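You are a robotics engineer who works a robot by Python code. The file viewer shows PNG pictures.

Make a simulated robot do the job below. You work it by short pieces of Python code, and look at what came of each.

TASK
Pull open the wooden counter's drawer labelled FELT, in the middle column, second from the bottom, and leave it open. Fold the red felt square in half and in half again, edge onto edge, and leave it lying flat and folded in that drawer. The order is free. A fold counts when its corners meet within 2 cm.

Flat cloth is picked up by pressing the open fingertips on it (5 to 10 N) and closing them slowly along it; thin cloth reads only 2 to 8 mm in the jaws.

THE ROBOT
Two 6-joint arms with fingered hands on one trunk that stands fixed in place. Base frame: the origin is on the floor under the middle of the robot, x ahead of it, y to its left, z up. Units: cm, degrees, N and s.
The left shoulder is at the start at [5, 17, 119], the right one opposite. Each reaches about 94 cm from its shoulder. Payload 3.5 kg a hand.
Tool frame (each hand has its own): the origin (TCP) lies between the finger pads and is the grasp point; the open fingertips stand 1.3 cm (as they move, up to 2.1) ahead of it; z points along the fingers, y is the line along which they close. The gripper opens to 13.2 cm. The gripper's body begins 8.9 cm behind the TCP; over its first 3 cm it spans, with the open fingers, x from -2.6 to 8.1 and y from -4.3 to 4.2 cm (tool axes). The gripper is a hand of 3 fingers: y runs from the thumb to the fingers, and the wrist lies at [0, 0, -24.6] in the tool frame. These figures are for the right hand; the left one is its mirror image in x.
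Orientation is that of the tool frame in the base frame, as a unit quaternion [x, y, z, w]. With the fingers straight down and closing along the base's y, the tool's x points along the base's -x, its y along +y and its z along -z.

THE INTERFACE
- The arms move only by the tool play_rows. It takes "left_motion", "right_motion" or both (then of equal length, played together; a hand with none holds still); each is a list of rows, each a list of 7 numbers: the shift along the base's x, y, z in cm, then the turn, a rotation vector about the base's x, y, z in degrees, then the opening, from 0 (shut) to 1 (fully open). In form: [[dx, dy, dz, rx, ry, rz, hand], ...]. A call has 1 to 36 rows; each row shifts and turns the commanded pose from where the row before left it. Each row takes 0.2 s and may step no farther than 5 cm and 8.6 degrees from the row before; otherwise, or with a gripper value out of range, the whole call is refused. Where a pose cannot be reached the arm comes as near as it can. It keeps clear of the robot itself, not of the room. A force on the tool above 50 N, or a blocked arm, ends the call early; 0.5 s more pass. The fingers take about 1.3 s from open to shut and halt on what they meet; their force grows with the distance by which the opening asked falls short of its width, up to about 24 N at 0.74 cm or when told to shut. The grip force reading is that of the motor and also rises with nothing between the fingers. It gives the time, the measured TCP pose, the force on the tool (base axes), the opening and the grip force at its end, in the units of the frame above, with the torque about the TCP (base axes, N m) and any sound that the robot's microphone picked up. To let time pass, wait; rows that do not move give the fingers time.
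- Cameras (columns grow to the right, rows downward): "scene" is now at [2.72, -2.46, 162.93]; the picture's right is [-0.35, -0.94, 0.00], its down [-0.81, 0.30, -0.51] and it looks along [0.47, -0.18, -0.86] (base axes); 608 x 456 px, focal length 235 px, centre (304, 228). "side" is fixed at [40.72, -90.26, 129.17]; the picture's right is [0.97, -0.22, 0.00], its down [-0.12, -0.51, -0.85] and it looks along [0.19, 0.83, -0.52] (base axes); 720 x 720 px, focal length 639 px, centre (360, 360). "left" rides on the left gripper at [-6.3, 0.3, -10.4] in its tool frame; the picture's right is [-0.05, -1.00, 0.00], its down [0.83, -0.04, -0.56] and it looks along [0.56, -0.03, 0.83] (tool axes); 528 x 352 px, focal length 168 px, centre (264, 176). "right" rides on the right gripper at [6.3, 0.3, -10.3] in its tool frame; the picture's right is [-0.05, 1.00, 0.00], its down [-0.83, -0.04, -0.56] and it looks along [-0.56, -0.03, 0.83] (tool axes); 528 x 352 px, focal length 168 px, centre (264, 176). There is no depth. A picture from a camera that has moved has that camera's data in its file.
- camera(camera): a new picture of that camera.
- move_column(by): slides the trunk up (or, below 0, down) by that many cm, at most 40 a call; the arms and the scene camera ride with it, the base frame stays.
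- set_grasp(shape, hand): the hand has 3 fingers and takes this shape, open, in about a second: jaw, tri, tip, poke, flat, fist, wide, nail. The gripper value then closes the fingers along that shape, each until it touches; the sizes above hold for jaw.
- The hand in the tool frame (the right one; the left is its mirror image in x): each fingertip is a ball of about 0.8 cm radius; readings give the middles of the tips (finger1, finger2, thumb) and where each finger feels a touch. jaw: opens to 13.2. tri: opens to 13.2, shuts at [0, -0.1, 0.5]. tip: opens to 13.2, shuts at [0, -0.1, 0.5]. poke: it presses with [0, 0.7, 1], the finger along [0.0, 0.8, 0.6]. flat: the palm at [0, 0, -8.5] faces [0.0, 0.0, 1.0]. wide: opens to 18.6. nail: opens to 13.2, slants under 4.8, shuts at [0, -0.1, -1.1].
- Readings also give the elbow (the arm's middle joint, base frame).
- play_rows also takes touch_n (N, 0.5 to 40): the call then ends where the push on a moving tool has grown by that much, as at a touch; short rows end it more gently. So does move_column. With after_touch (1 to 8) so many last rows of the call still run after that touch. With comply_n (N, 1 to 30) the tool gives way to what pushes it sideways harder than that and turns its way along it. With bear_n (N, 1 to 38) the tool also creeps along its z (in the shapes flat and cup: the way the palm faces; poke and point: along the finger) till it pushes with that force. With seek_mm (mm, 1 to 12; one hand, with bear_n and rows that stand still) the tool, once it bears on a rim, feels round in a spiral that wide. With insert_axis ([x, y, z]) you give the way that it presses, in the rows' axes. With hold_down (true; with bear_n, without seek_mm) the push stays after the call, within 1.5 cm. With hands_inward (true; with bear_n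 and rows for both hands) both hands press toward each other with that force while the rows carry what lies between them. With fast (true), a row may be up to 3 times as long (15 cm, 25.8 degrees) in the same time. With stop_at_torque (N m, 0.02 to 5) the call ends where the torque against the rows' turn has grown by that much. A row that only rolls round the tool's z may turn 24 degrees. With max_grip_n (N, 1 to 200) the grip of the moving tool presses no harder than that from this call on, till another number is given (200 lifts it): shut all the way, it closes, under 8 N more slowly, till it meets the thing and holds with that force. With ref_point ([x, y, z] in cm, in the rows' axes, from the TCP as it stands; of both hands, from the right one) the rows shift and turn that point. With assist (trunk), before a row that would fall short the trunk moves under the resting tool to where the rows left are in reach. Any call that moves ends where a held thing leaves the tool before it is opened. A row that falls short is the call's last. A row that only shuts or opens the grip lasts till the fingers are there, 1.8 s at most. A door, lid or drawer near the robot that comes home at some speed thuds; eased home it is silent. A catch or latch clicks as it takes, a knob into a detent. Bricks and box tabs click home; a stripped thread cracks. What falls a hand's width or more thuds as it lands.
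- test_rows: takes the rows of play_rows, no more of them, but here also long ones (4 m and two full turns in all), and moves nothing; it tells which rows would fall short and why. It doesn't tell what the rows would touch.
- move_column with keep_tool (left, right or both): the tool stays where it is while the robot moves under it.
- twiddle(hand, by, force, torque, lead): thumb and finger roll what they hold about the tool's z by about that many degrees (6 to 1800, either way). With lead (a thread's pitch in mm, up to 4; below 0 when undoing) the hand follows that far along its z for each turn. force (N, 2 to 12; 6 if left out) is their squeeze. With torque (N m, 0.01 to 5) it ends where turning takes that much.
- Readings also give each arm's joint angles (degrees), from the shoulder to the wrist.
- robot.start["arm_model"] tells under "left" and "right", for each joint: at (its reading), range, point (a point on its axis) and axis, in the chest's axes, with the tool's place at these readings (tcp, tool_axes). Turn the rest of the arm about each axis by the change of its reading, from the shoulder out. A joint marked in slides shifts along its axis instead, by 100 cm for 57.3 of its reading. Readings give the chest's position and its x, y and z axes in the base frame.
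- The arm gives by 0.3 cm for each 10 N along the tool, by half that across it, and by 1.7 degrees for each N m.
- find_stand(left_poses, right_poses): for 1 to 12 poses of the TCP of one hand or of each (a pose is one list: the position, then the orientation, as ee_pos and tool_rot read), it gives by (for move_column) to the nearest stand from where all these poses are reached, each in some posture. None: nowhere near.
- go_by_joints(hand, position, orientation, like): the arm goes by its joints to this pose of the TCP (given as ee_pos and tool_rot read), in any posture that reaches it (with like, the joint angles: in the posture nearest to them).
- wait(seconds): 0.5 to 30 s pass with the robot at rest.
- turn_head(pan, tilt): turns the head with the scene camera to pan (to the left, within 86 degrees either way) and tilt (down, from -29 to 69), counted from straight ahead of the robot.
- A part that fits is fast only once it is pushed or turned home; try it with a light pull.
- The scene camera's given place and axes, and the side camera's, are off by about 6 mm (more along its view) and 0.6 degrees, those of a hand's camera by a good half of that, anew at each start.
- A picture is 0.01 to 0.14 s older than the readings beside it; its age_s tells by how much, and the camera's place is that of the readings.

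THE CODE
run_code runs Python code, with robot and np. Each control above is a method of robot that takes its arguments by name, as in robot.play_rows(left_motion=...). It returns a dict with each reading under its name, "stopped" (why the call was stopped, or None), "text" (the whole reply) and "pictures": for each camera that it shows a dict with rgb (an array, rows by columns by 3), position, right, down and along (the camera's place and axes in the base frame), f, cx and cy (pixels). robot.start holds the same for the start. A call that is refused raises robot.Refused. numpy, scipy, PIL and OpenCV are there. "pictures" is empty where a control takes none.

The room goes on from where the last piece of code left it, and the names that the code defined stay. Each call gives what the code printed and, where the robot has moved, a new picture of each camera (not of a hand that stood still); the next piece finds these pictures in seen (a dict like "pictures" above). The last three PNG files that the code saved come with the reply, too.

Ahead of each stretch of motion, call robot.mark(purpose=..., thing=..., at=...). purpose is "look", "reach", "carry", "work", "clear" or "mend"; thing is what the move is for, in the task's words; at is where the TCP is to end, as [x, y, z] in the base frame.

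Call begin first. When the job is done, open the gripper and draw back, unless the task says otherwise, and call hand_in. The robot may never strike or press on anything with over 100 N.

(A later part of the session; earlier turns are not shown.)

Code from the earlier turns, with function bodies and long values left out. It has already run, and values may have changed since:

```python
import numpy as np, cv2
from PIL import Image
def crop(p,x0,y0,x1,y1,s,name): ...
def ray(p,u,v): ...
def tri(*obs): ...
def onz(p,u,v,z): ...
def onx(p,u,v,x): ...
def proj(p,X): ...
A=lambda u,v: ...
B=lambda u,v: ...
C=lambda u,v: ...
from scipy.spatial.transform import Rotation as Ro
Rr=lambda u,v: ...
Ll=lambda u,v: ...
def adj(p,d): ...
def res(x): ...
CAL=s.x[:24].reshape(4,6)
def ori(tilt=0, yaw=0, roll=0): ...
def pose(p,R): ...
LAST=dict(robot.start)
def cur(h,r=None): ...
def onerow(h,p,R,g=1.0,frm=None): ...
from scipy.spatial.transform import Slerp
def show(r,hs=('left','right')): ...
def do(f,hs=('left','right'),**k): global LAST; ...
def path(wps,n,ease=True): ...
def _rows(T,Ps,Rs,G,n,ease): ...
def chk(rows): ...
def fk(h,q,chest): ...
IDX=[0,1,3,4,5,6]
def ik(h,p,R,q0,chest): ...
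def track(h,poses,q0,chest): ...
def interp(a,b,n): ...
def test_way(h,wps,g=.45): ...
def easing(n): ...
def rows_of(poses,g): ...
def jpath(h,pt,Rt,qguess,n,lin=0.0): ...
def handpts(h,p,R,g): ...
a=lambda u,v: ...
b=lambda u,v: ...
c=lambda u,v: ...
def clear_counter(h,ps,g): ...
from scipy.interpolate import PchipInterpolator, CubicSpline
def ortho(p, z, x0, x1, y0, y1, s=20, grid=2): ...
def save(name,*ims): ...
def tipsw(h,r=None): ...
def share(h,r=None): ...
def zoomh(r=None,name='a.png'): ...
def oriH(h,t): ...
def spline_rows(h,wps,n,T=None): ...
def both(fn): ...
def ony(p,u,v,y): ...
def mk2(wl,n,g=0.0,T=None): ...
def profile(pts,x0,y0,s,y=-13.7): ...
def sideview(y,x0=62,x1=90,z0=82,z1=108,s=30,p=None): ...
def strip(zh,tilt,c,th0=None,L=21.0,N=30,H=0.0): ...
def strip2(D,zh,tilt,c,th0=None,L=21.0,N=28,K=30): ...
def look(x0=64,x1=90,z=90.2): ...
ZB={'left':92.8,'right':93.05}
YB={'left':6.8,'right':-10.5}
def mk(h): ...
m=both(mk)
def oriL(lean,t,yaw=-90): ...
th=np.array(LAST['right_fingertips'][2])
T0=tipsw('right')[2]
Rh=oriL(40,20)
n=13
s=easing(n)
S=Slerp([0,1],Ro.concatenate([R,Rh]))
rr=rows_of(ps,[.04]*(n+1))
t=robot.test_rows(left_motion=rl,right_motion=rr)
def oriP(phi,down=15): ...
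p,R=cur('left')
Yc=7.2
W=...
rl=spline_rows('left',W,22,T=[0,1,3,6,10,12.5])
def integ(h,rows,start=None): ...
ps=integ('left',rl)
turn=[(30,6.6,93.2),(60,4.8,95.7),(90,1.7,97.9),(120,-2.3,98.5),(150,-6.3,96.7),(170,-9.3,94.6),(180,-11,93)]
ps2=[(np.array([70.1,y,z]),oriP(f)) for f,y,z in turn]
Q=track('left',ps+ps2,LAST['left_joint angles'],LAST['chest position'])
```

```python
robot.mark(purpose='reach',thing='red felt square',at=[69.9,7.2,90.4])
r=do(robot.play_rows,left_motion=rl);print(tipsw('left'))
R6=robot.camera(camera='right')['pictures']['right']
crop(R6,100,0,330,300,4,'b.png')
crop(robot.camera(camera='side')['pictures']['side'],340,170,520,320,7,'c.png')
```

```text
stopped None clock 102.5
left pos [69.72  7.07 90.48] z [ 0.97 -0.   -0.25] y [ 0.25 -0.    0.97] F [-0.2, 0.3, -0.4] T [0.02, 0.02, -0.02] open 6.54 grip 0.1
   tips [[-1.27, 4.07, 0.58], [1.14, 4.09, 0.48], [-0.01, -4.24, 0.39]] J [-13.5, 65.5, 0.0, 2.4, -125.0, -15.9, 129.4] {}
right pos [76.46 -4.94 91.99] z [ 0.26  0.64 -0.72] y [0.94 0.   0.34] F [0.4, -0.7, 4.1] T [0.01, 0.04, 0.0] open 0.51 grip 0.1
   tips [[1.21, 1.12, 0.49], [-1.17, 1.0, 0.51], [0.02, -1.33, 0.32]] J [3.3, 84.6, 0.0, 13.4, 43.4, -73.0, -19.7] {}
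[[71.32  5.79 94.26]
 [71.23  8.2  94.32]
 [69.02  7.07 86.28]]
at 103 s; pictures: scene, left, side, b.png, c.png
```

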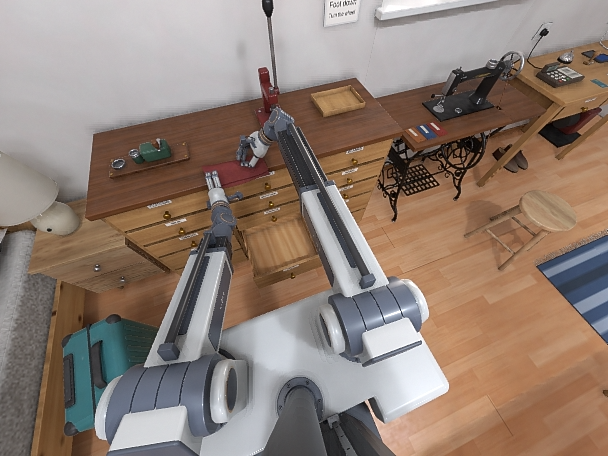

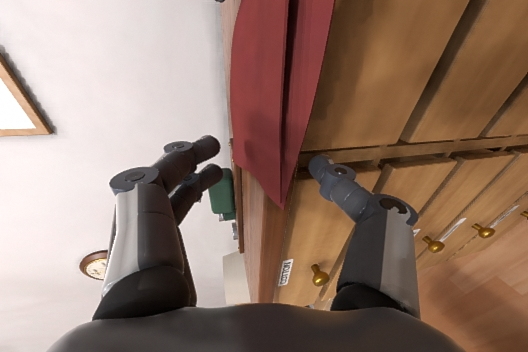

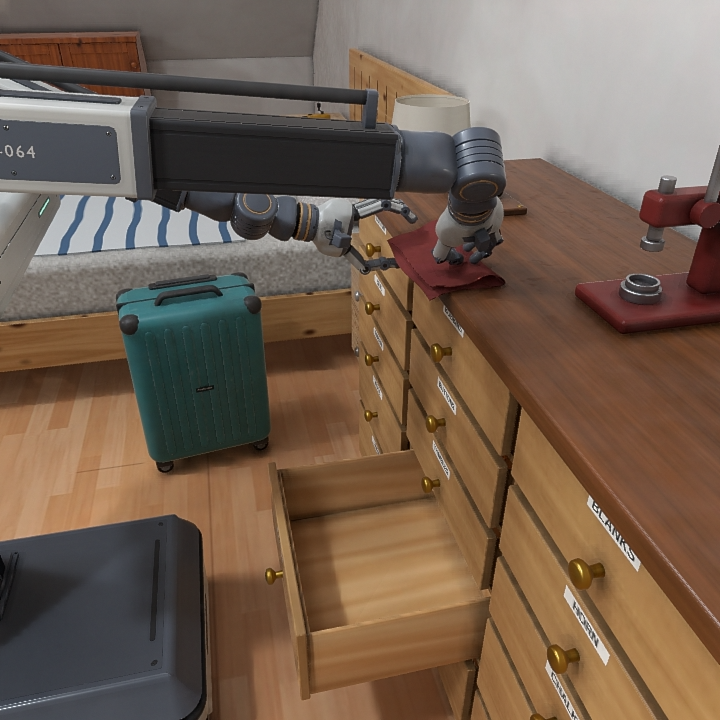

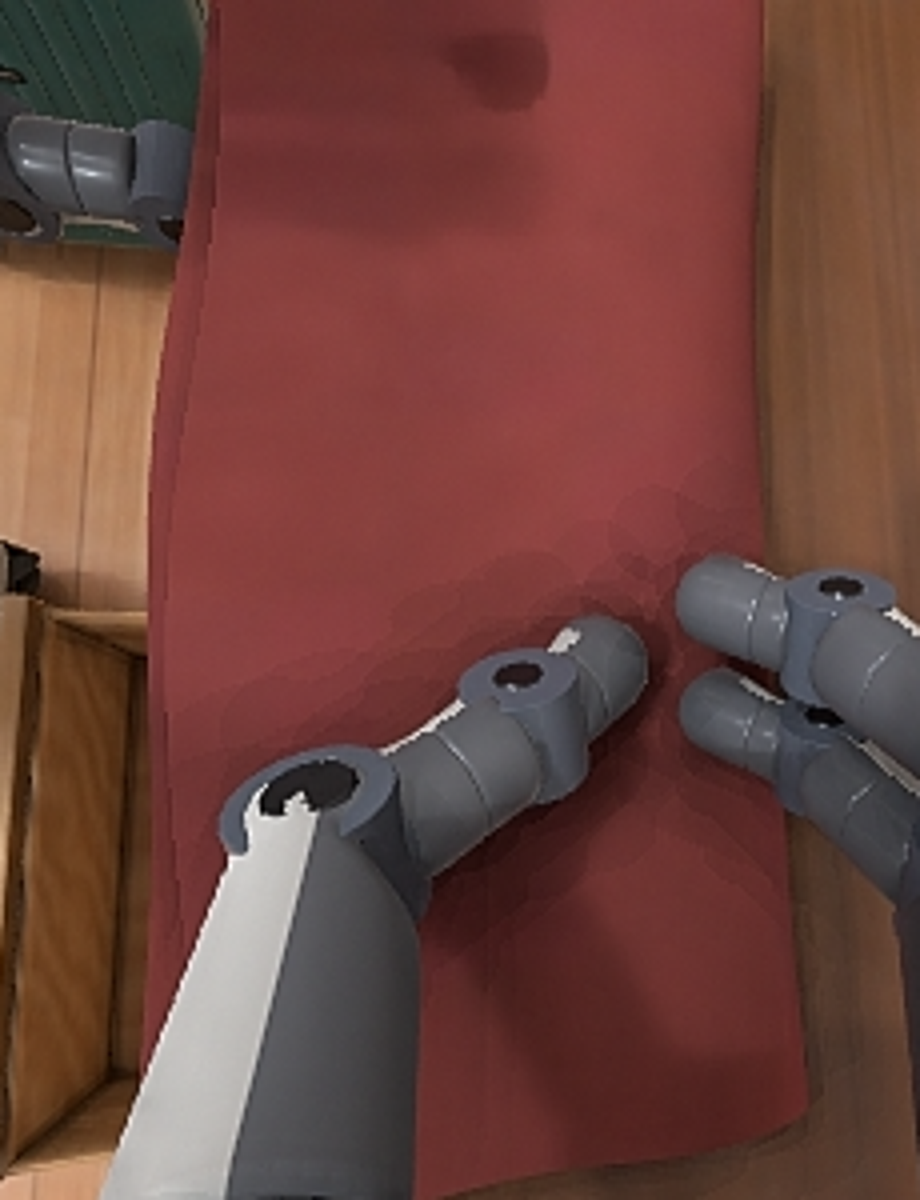

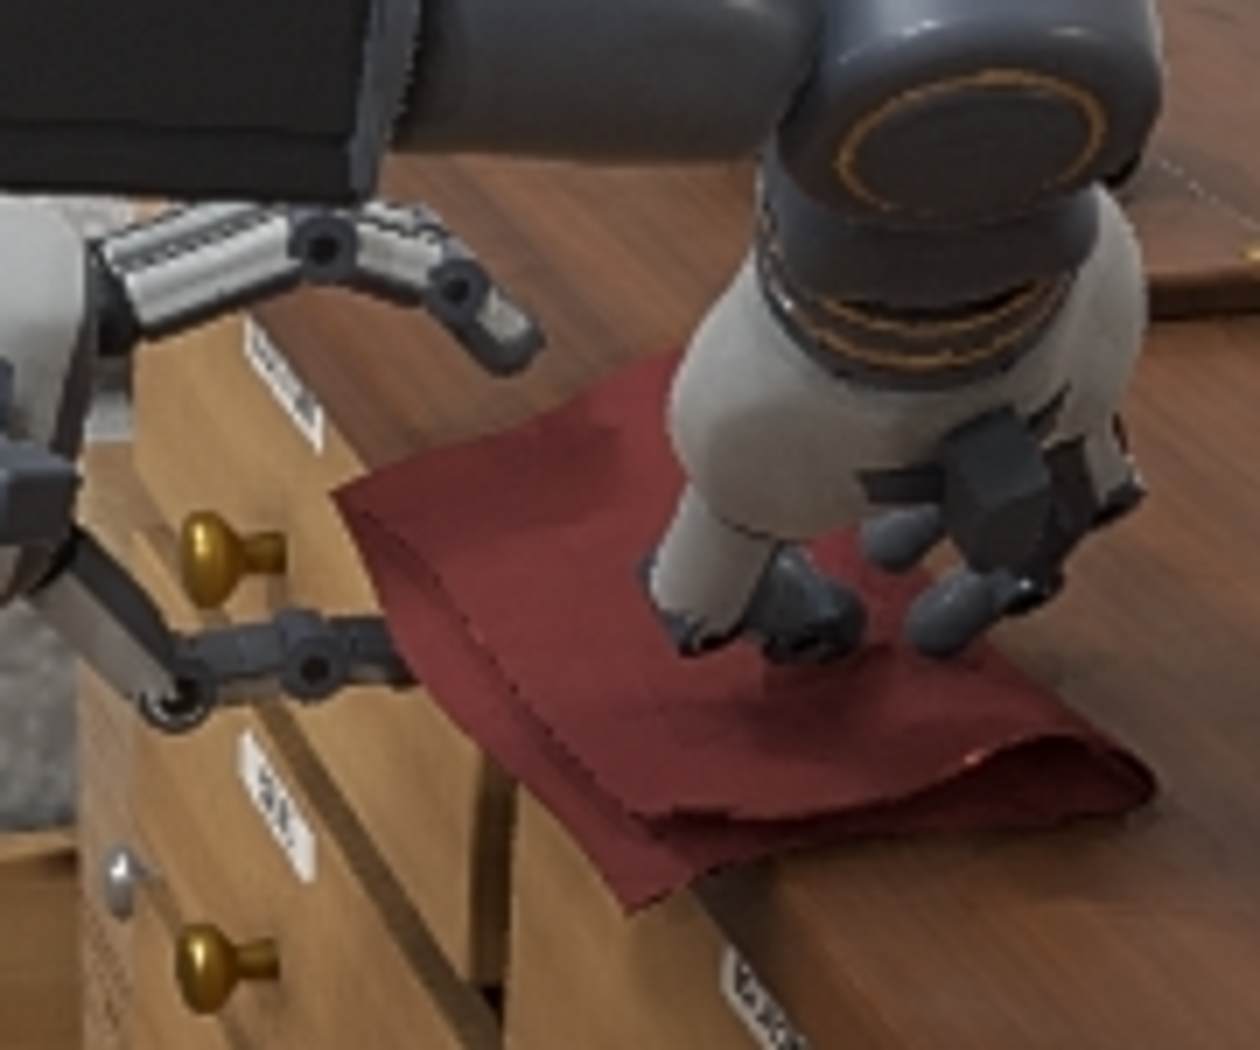

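```python
robot.mark(purpose='reach',thing='red felt square',at=[70,7.1,91.2])
gs=[.42,.34,.26,.18,.11,.05]
rl=[[.25/6,0,.75/6,0,0,0,g] for g in gs]+[[0,0,0,0,0,0,0]]*3
r=do(robot.play_rows,left_motion=rl,max_grip_n=14);print(tipsw('left'))
zoomh()
crop(robot.camera(camera='side')['pictures']['side'],340,170,520,320,7,'c.png')
```

```text
stopped None clock 105.5
left pos [69.88  7.04 91.11] z [ 0.97 -0.   -0.25] y [ 0.25 -0.    0.97] F [-2.1, 0.5, 1.3] T [0.02, 0.01, 0.0] open 0.0 grip 13.8
   tips [[-1.19, 0.56, 0.64], [1.2, 0.55, 0.67], [0.01, -0.89, 0.47]] J [-13.6, 66.5, 0.0, 2.3, -122.0, -15.4, 126.3] {'left_touch': [None, None, [0.12, -1.09, 1.46]]}
right pos [76.46 -4.93 91.98] z [ 0.26  0.64 -0.72] y [0.94 0.   0.34] F [0.1, -1.2, 4.2] T [0.02, -0.01, 0.0] open 0.5 grip 0.1
   tips [[1.21, 1.12, 0.49], [-1.17, 1.0, 0.51], [0.02, -1.33, 0.32]] J [3.3, 84.6, 0.0, 13.4, 43.4, -73.0, -19.7] {}
[[70.64  5.85 91.49]
 [70.67  8.24 91.48]
 [70.11  7.05 90.13]]
at 105 s; pictures: scene, left, side, a.png, c.png
```

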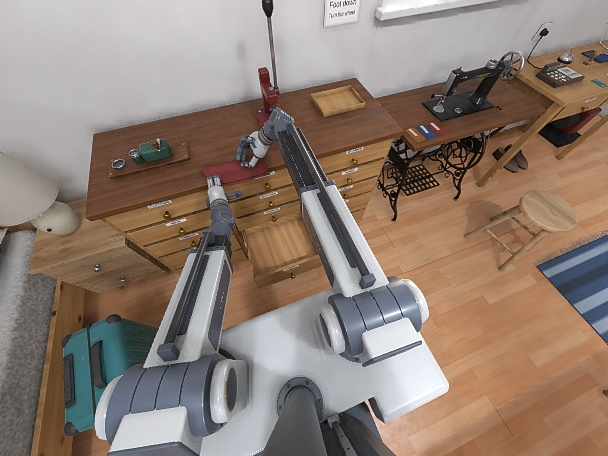

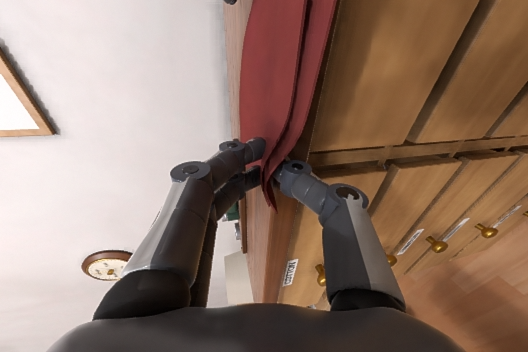

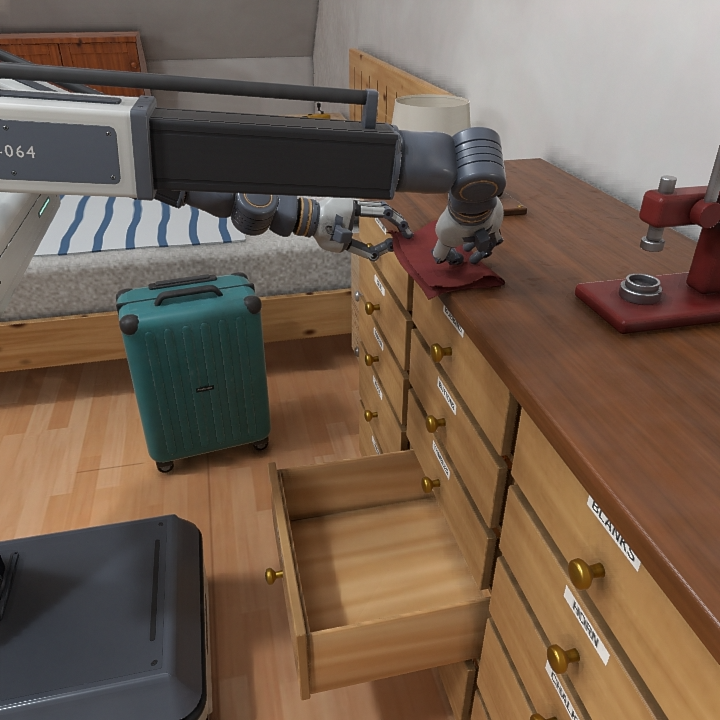

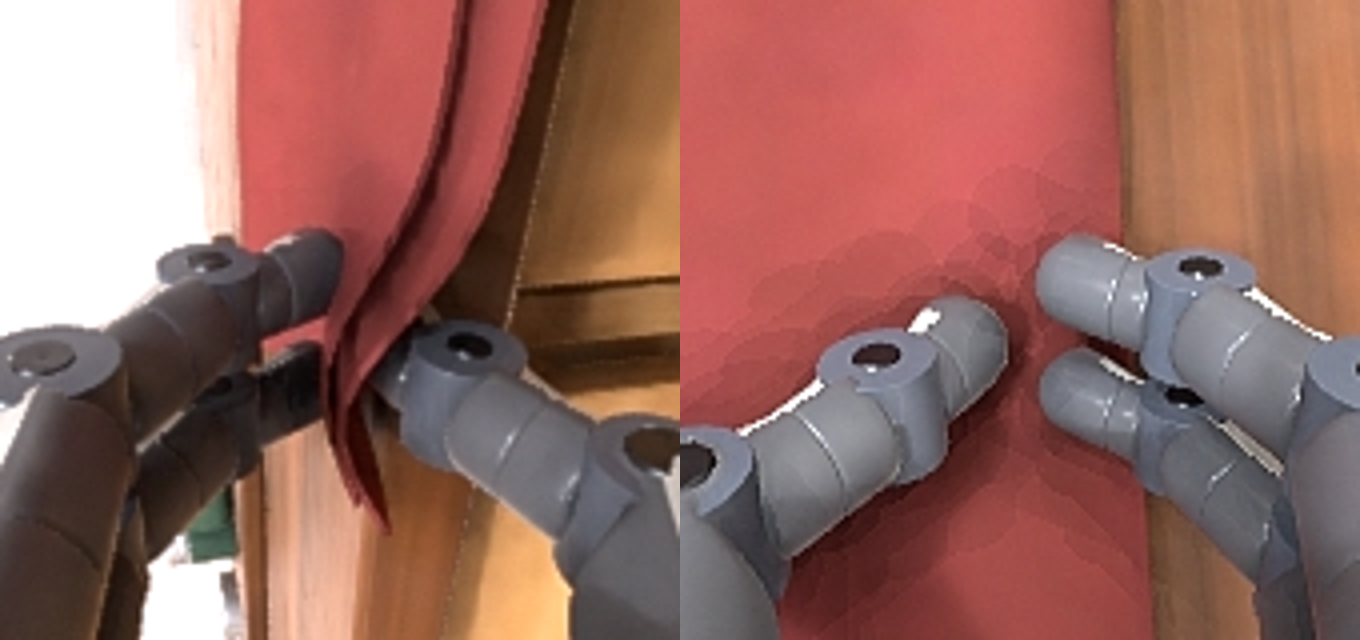

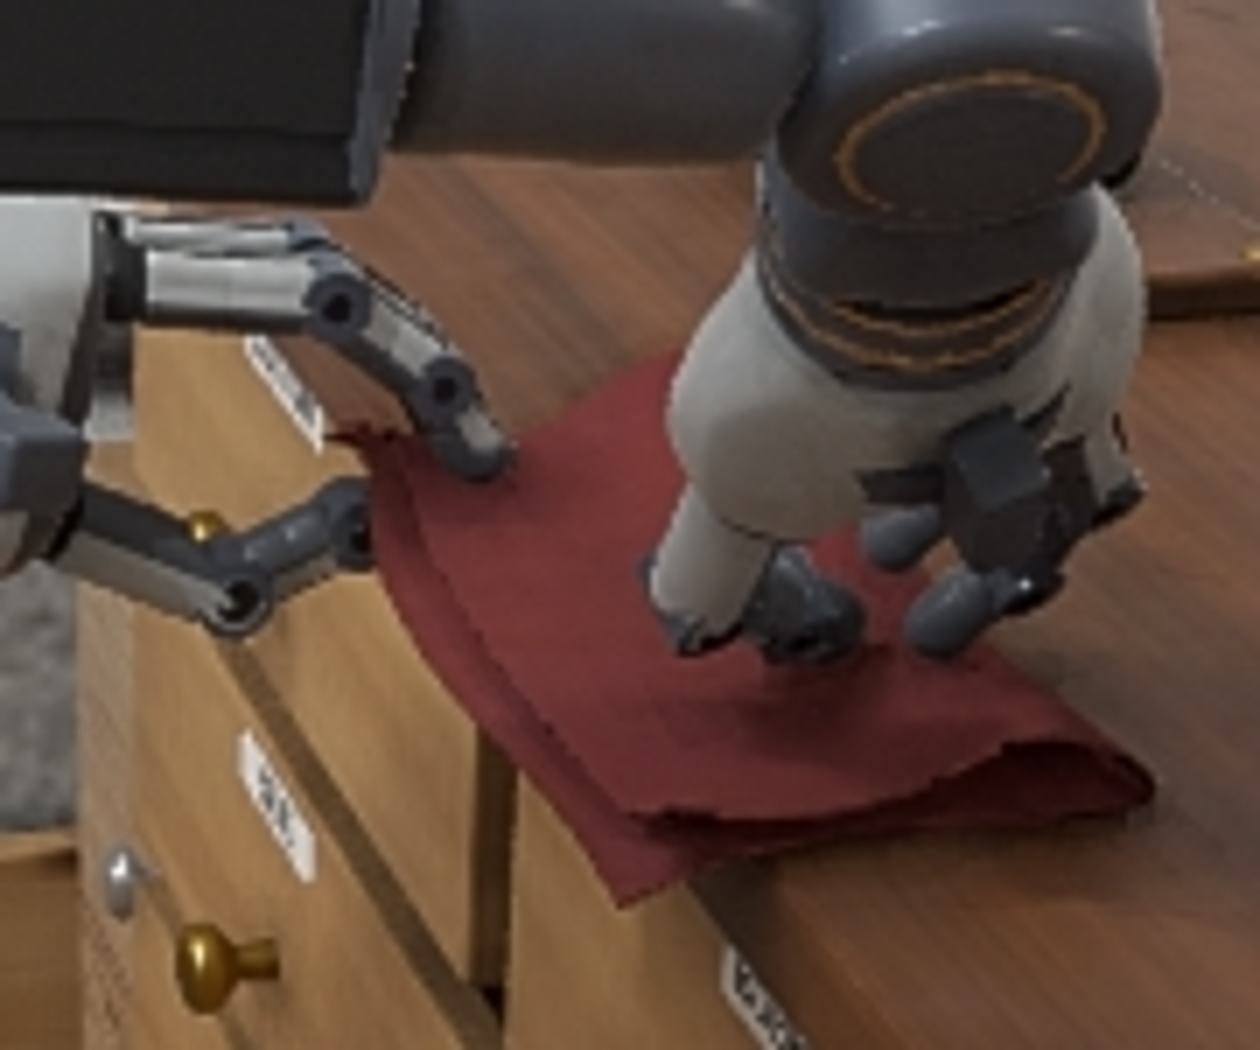

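```python
PH=[0,15,30,60,90,120,150,170,180]
PY=[7.05,6.95,6.5,4.7,1.7,-2.3,-6.3,-9.3,-10.9]
PZ=[91.1,92.3,93.4,95.8,97.8,98.4,96.7,94.6,93.2]
def turnrows(f0,f1,n):
    p,R=cur('left');Y=PchipInterpolator(PH,PY);Z=PchipInterpolator(PH,PZ)
    ps=[(p,R)]+[(np.array([69.85,Y(f),Z(f)]),oriP(f)) for f in f0+(f1-f0)*easing(n)[1:]]
    return rows_of(ps,[0]*(n+1)),ps
rl,ps=turnrows(0,97,17);print(chk(rl));t=robot.test_rows(left_motion=rl);print(t['text'])
if 'every row is in reach' in t['text']:
    robot.mark(purpose='work',thing='red felt square',at=ps[-1][0].tolist())
    r=do(robot.play_rows,left_motion=rl)
    Image.fromarray(robot.camera(camera='right')['pictures']['right']['rgb']).resize((1056,704),Image.BICUBIC).save('b.png')
    crop(robot.camera(camera='side')['pictures']['side'],360,170,540,320,7,'c.png')
    crop(robot.camera(camera='scene')['pictures']['scene'],180,110,300,210,9,'a.png')
```

```text
(np.float64(0.81), np.float64(6.6))
every row is in reach
left fingertips at the last pose, as now bent (base frame): [[70.6, 0.4, 96.7], [70.6, 0.2, 99.1], [70.5, 1.8, 98.1]]
stopped None clock 109.4
left pos [69.96  0.98 98.06] z [1.   0.01 0.  ] y [ 0.01 -0.99 -0.12] F [0.7, 0.1, 0.1] T [-0.02, -0.04, 0.04] open 0.0 grip 13.6
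   tips [[-1.2, 0.61, 0.63], [1.27, 0.5, 0.47], [-0.09, -0.78, 0.42]] J [-22.0, 67.6, 0.0, 2.9, -133.0, -31.4, 40.7] {}
right pos [76.5  -4.99 91.71] z [ 0.26  0.64 -0.72] y [0.94 0.   0.34] F [1.0, 0.3, 4.1] T [0.02, 0.01, 0.0] open 0.61 grip 0.0
   tips [[1.15, 1.16, 0.48], [-1.16, 1.19, 0.59], [0.0, -0.84, 0.28]] J [3.3, 84.4, 0.0, 13.4, 43.4, -72.9, -19.9] {}
at 110 s; pictures: scene, left, side, b.png, c.png, a.png
```

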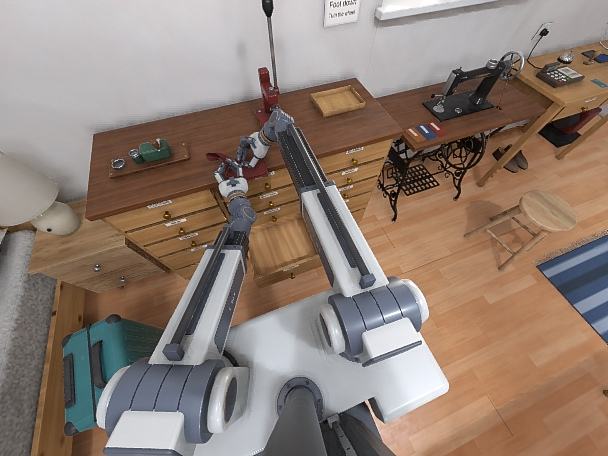

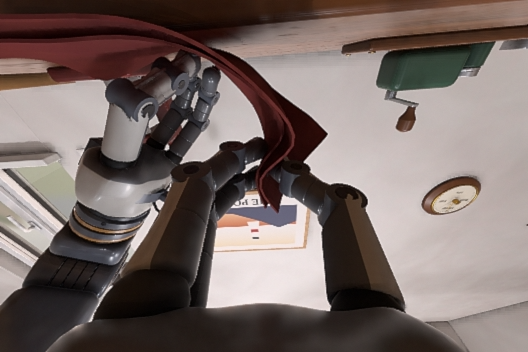

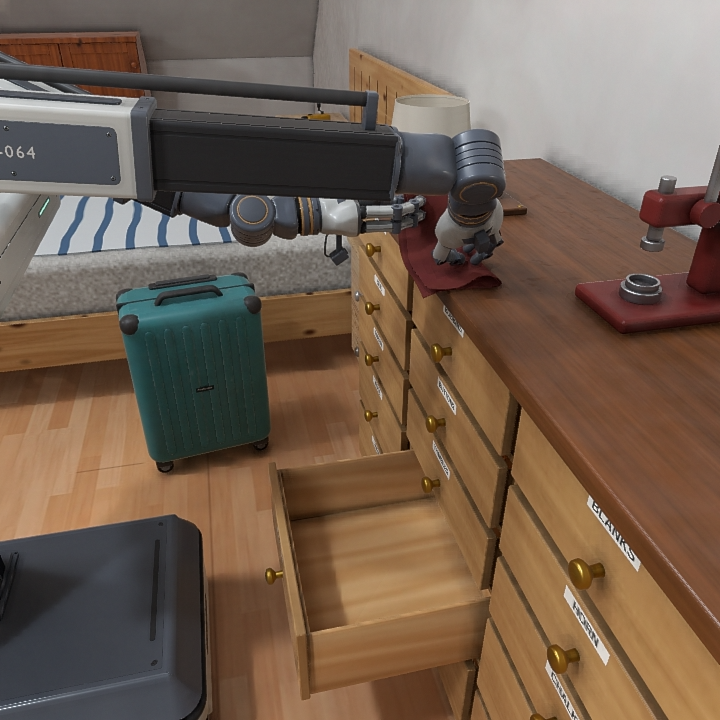

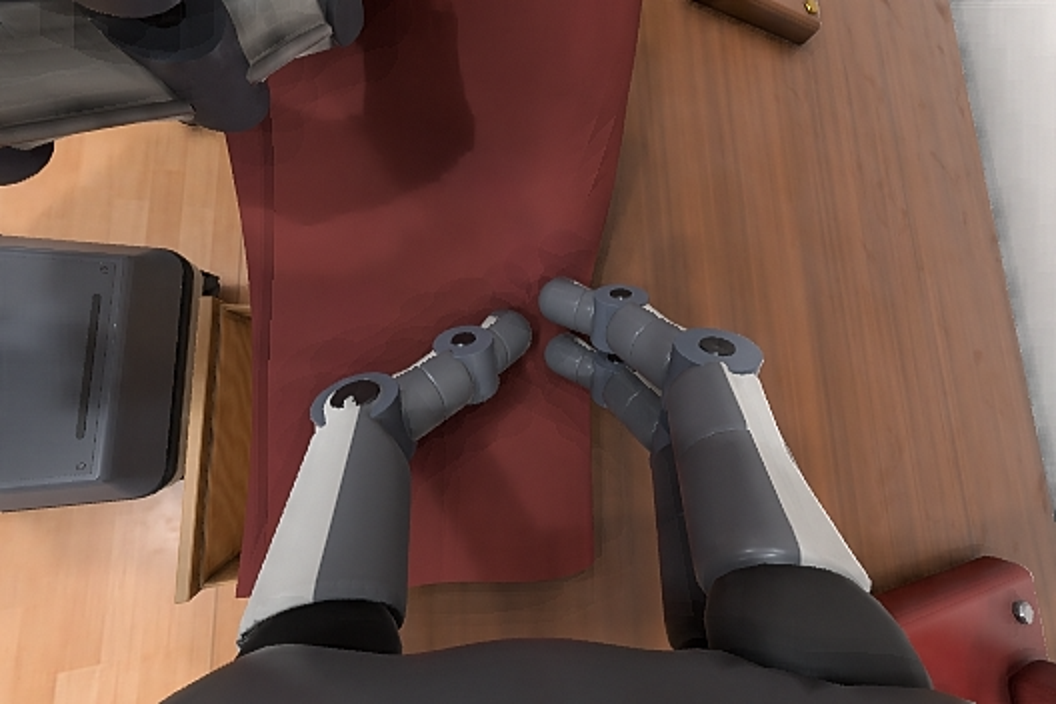

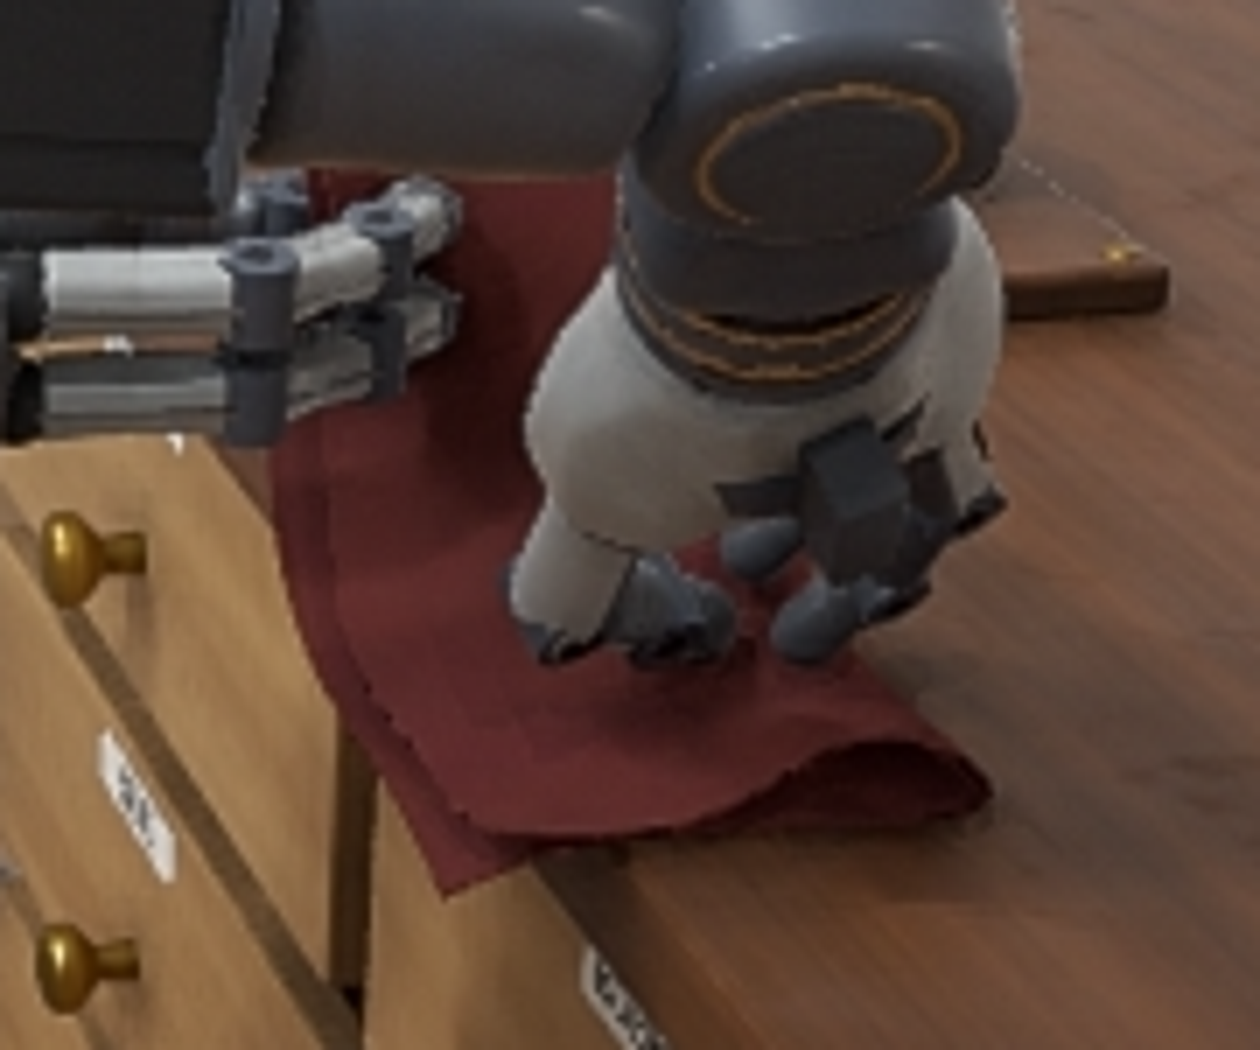

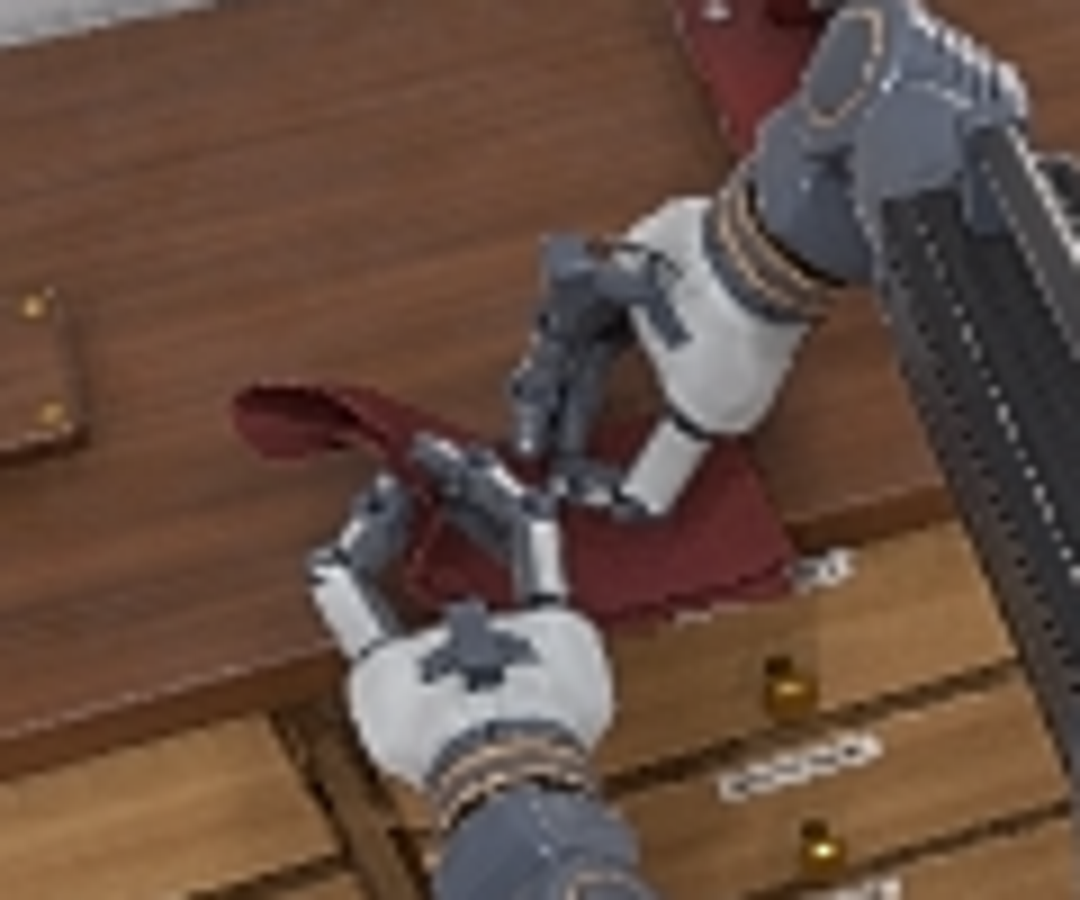

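```python
def cams():
    d={c:robot.camera(camera=c)['pictures'][c] for c in('left','right','scene','side')}
    d['scene']=adj(d['scene'],CAL[0]);d['side']=adj(d['side'],CAL[1]);return d
K=cams()
print('far-left',tri((K['left'],327,134),(K['scene'],180+235/9,110+412/9)))
print('near-right bottom',tri((K['right'],119,298),(K['side'],423.6,297.9)))
print('far-right',tri((K['right'],296,284),(K['side'],501.5,283.3)))
save('a.png',ortho(K['right'],90.4,64,84,-18,6,35))
```

```text
far-left (array([76.84,  7.35, 98.32]), [0.14, 0.14])
near-right bottom (array([ 67.54, -12.85,  89.57]), [0.12, 0.12])
far-right (array([ 78.96, -13.53,  90.98]), [0.03, 0.03])
at 110 s; pictures: a.png
```

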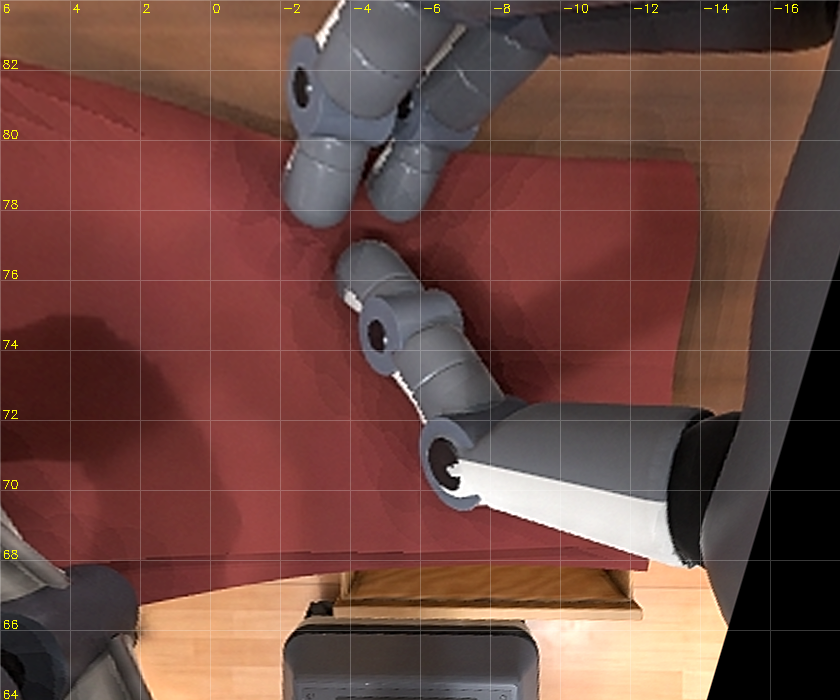

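```python
r=do(robot.play_rows,hs=('right',),right_motion=[[0,0,0,0,0,0,.04]]*3,bear_n=9,insert_axis=[0,0,-1],hold_down=True)
rl,ps=turnrows(97,134,9);t=robot.test_rows(left_motion=rl);print(t['text'])
def pics():
    K=cams()
    save('b.png',np.array(Image.fromarray(K['right']['rgb']).resize((792,528),Image.BICUBIC)),np.array(Image.fromarray(K['left']['rgb']).resize((792,528),Image.BICUBIC)))
    crop(K['side'],360,170,540,320,7,'c.png');crop(K['scene'],180,110,300,210,9,'a.png');return K
if 'every row is in reach' in t['text']:
    robot.mark(purpose='work',thing='red felt square',at=ps[-1][0].tolist())
    r=do(robot.play_rows,left_motion=rl);print(tipsw('right'));K=pics()
```

```text
stopped None clock 110.7
right pos [76.51 -4.93 91.81] z [ 0.26  0.64 -0.72] y [ 0.94 -0.    0.35] F [1.3, -0.8, 9.0] T [-0.01, 0.04, 0.03] open 0.46 grip 0.0
   tips [[1.15, 1.16, 0.48], [-1.23, 1.12, 0.67], [-0.01, -0.96, 0.28]] J [3.4, 84.4, 0.0, 13.4, 43.5, -72.9, -19.9] {}
every row is in reach
left fingertips at the last pose, as now bent (base frame): [[70.5, -3.8, 96.4], [70.5, -5.4, 98.2], [70.5, -3.7, 98.3]]
stopped None clock 113.8
left pos [69.89 -4.21 97.94] z [ 0.99 -0.   -0.13] y [-0.09 -0.72 -0.69] F [0.7, 0.0, -0.8] T [-0.02, -0.01, -0.02] open 0.0 grip 13.7
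   tips [[-1.2, 0.61, 0.63], [1.27, 0.5, 0.47], [-0.01, -0.72, 0.45]] J [-27.6, 72.0, 0.0, 3.4, -107.9, -28.8, -19.8] {}
right pos [76.53 -5.03 92.02] z [ 0.26  0.64 -0.72] y [0.94 0.   0.34] F [1.3, -2.0, 7.7] T [0.01, 0.07, -0.01] open 0.54 grip 0.1
   tips [[1.15, 1.16, 0.48], [-1.23, 1.12, 0.67], [0.05, -1.18, 0.46]] J [3.3, 84.5, 0.0, 13.4, 43.4, -73.0, -19.7] {}
[[77.49 -3.84 92.77]
 [78.03 -5.54 91.18]
 [75.53 -4.7  91.31]]
at 114 s; pictures: scene, left, side, b.png, c.png, a.png
```

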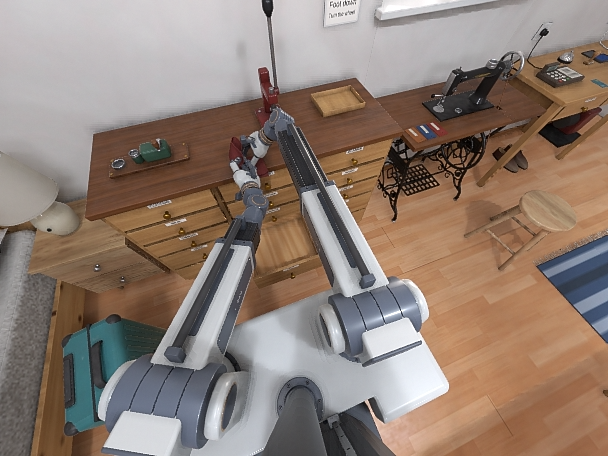

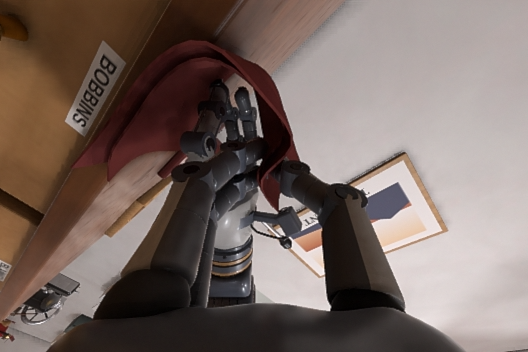

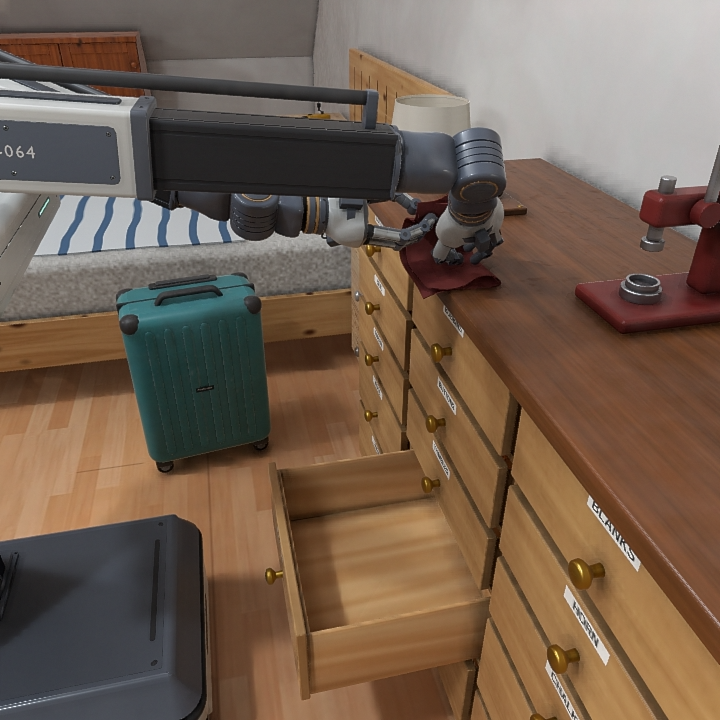

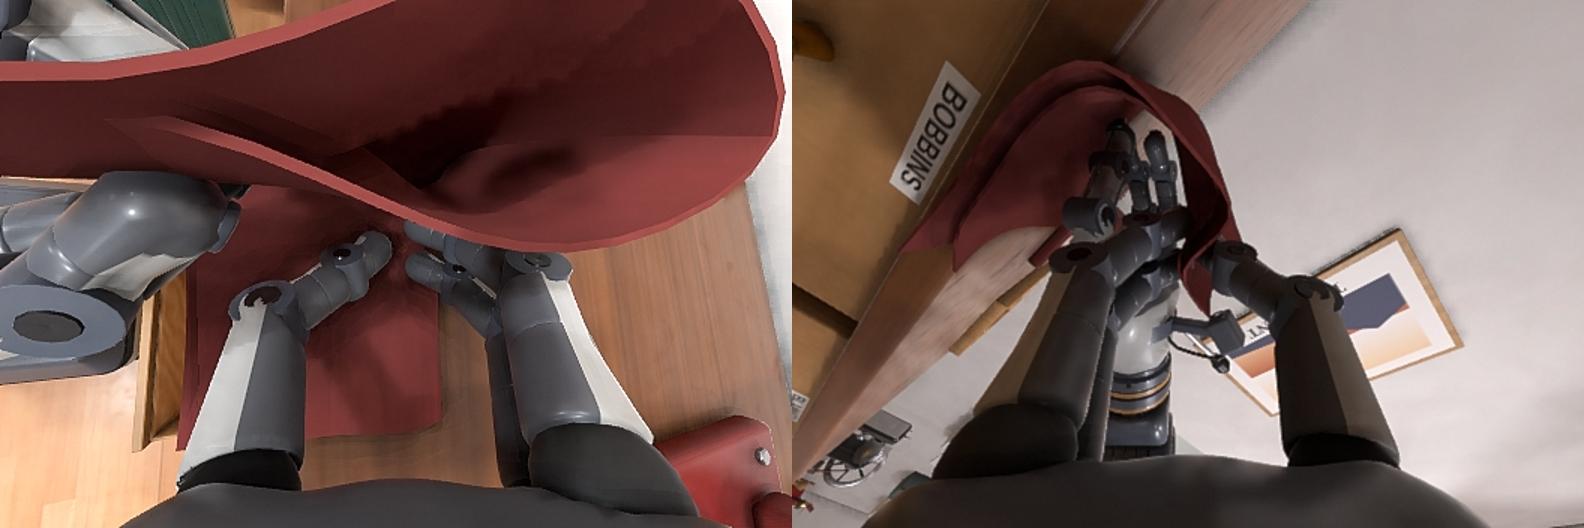

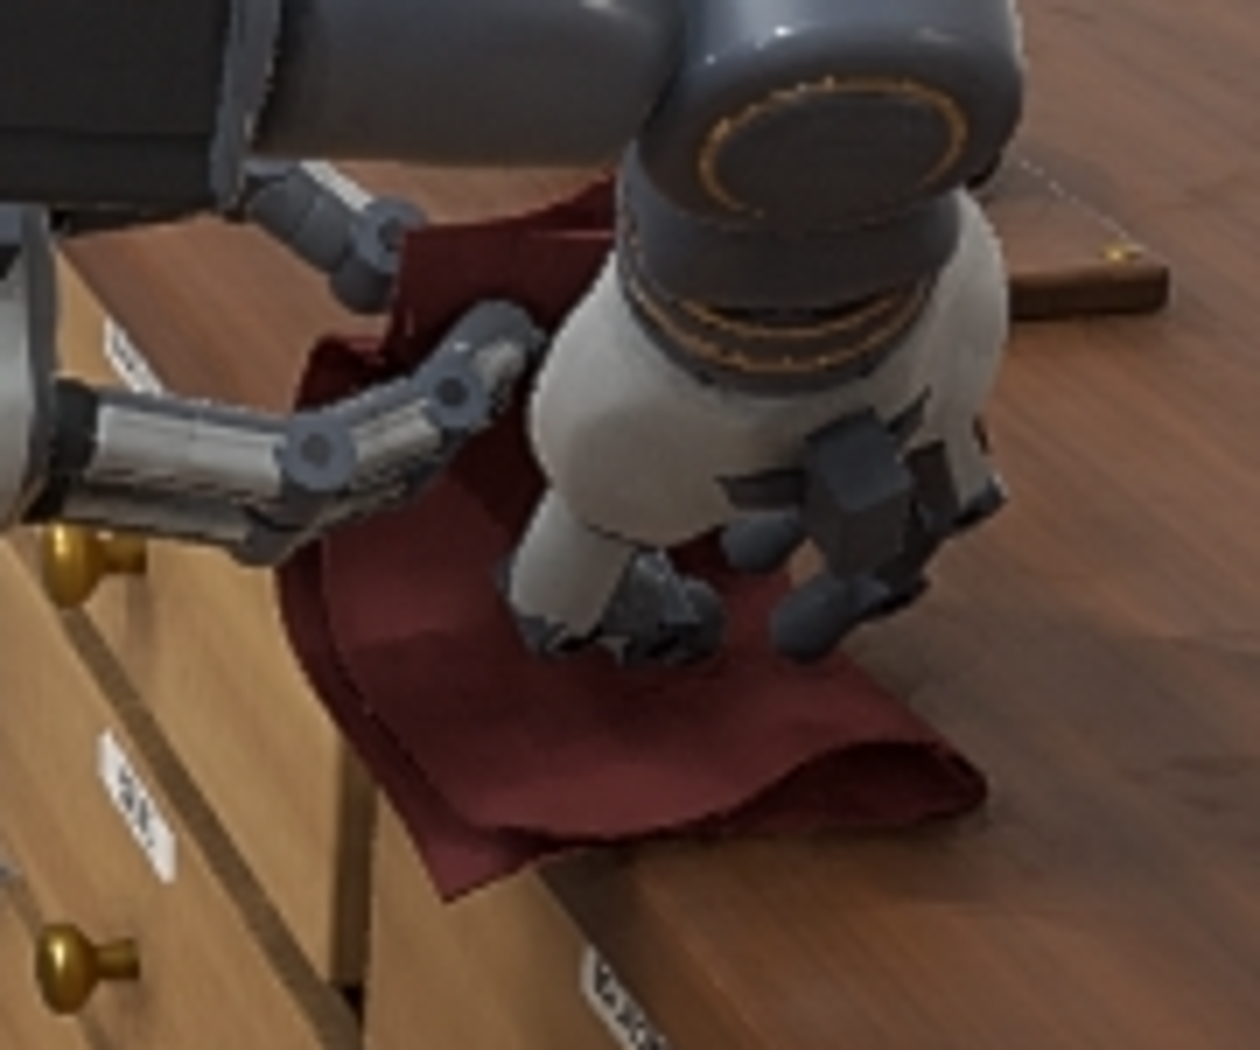

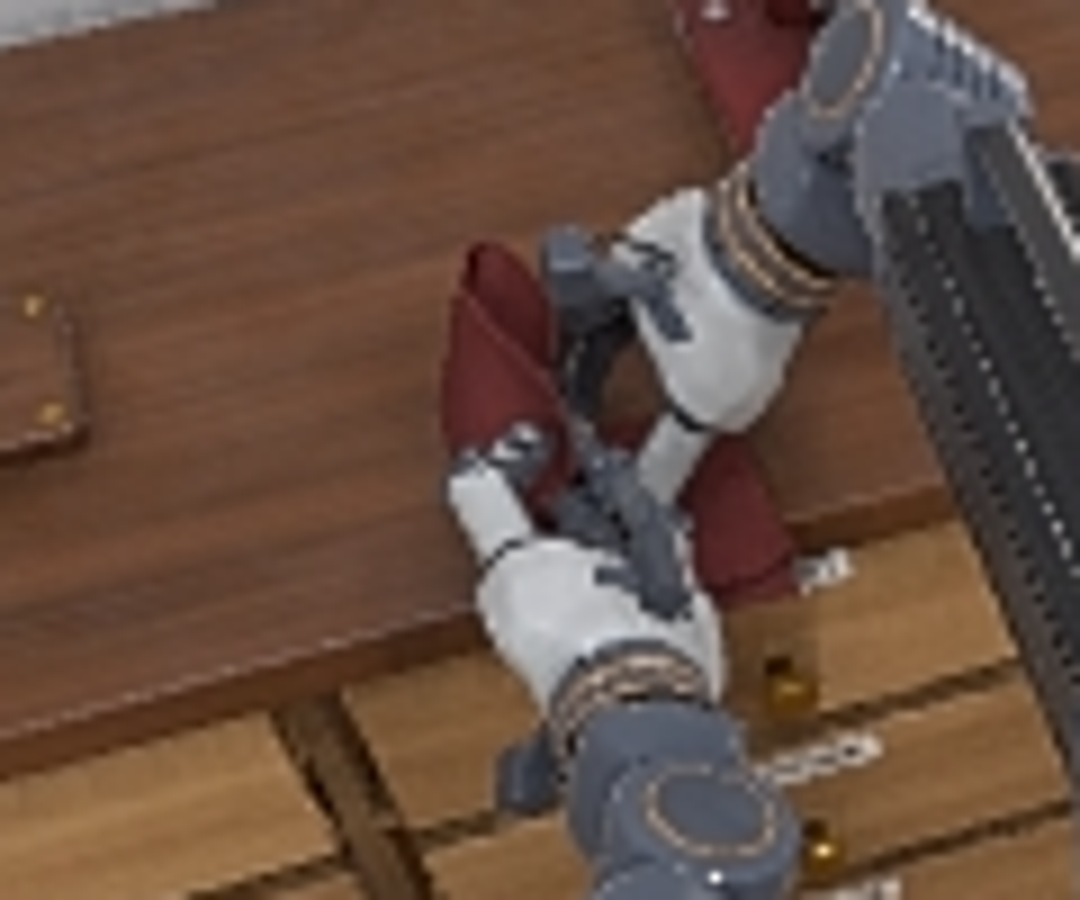

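```python
n=16
p,R=cur('right')
rr=spline_rows('right',[(p,R,.04),([76.8,-7.0,93.7],R,.04),([77.5,-14,96.5],R,.04),([77.5,-22,100],R,.04)],n,T=[0,1.3,3.3,5.5])
p,R=cur('left');Rz=lambda a:Ro.from_rotvec([0,0,np.radians(a)])
rl=[[0,0,0,0,0,0,0]]*4+spline_rows('left',[(p,R,0),([69.7,-6.4,96.7],Rz(-2)*oriP(152),0),([69.5,-8.7,95.0],Rz(-4)*oriP(168),0)],n-4)
t=robot.test_rows(left_motion=rl,right_motion=rr);print(t['text'])
if 'every row is in reach' in t['text']:
    robot.mark(purpose='work',thing='red felt square',at=[69.5,-8.7,95])
    r=do(robot.play_rows,left_motion=rl,right_motion=rr);K=pics()
```

```text
every row is in reach
left fingertips at the last pose, as now bent (base frame): [[70.1, -7.7, 93.9], [69.9, -10.0, 94.5], [70.1, -8.6, 95.5]]
right fingertips at the last pose, as now bent (base frame): [[78.4, -20.6, 100.2], [79.0, -22.4, 98.7], [76.5, -21.6, 98.8]]
stopped None clock 118.3
left pos [69.68 -8.8  94.93] z [ 0.97 -0.07 -0.25] y [-0.26 -0.19 -0.95] F [-0.8, -0.6, -0.1] T [0.0, -0.01, 0.01] open 0.0 grip 13.6
   tips [[-1.12, 0.39, 0.57], [1.27, 0.5, 0.47], [-0.01, -0.72, 0.45]] J [-30.6, 72.5, 0.0, 4.3, -93.1, -25.8, -67.6] {}
right pos [ 77.37 -21.89  99.36] z [ 0.26  0.64 -0.72] y [0.94 0.   0.34] F [-0.1, 0.5, 0.6] T [0.0, 0.0, -0.02] open 0.53 grip 0.0
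   tips [[1.15, 1.16, 0.48], [-1.23, 1.12, 0.67], [0.05, -1.18, 0.46]] J [17.4, 91.2, 0.0, 15.5, 43.8, -87.5, -25.5] {}
at 118 s; pictures: scene, right, left, side, b.png, c.png, a.png
```

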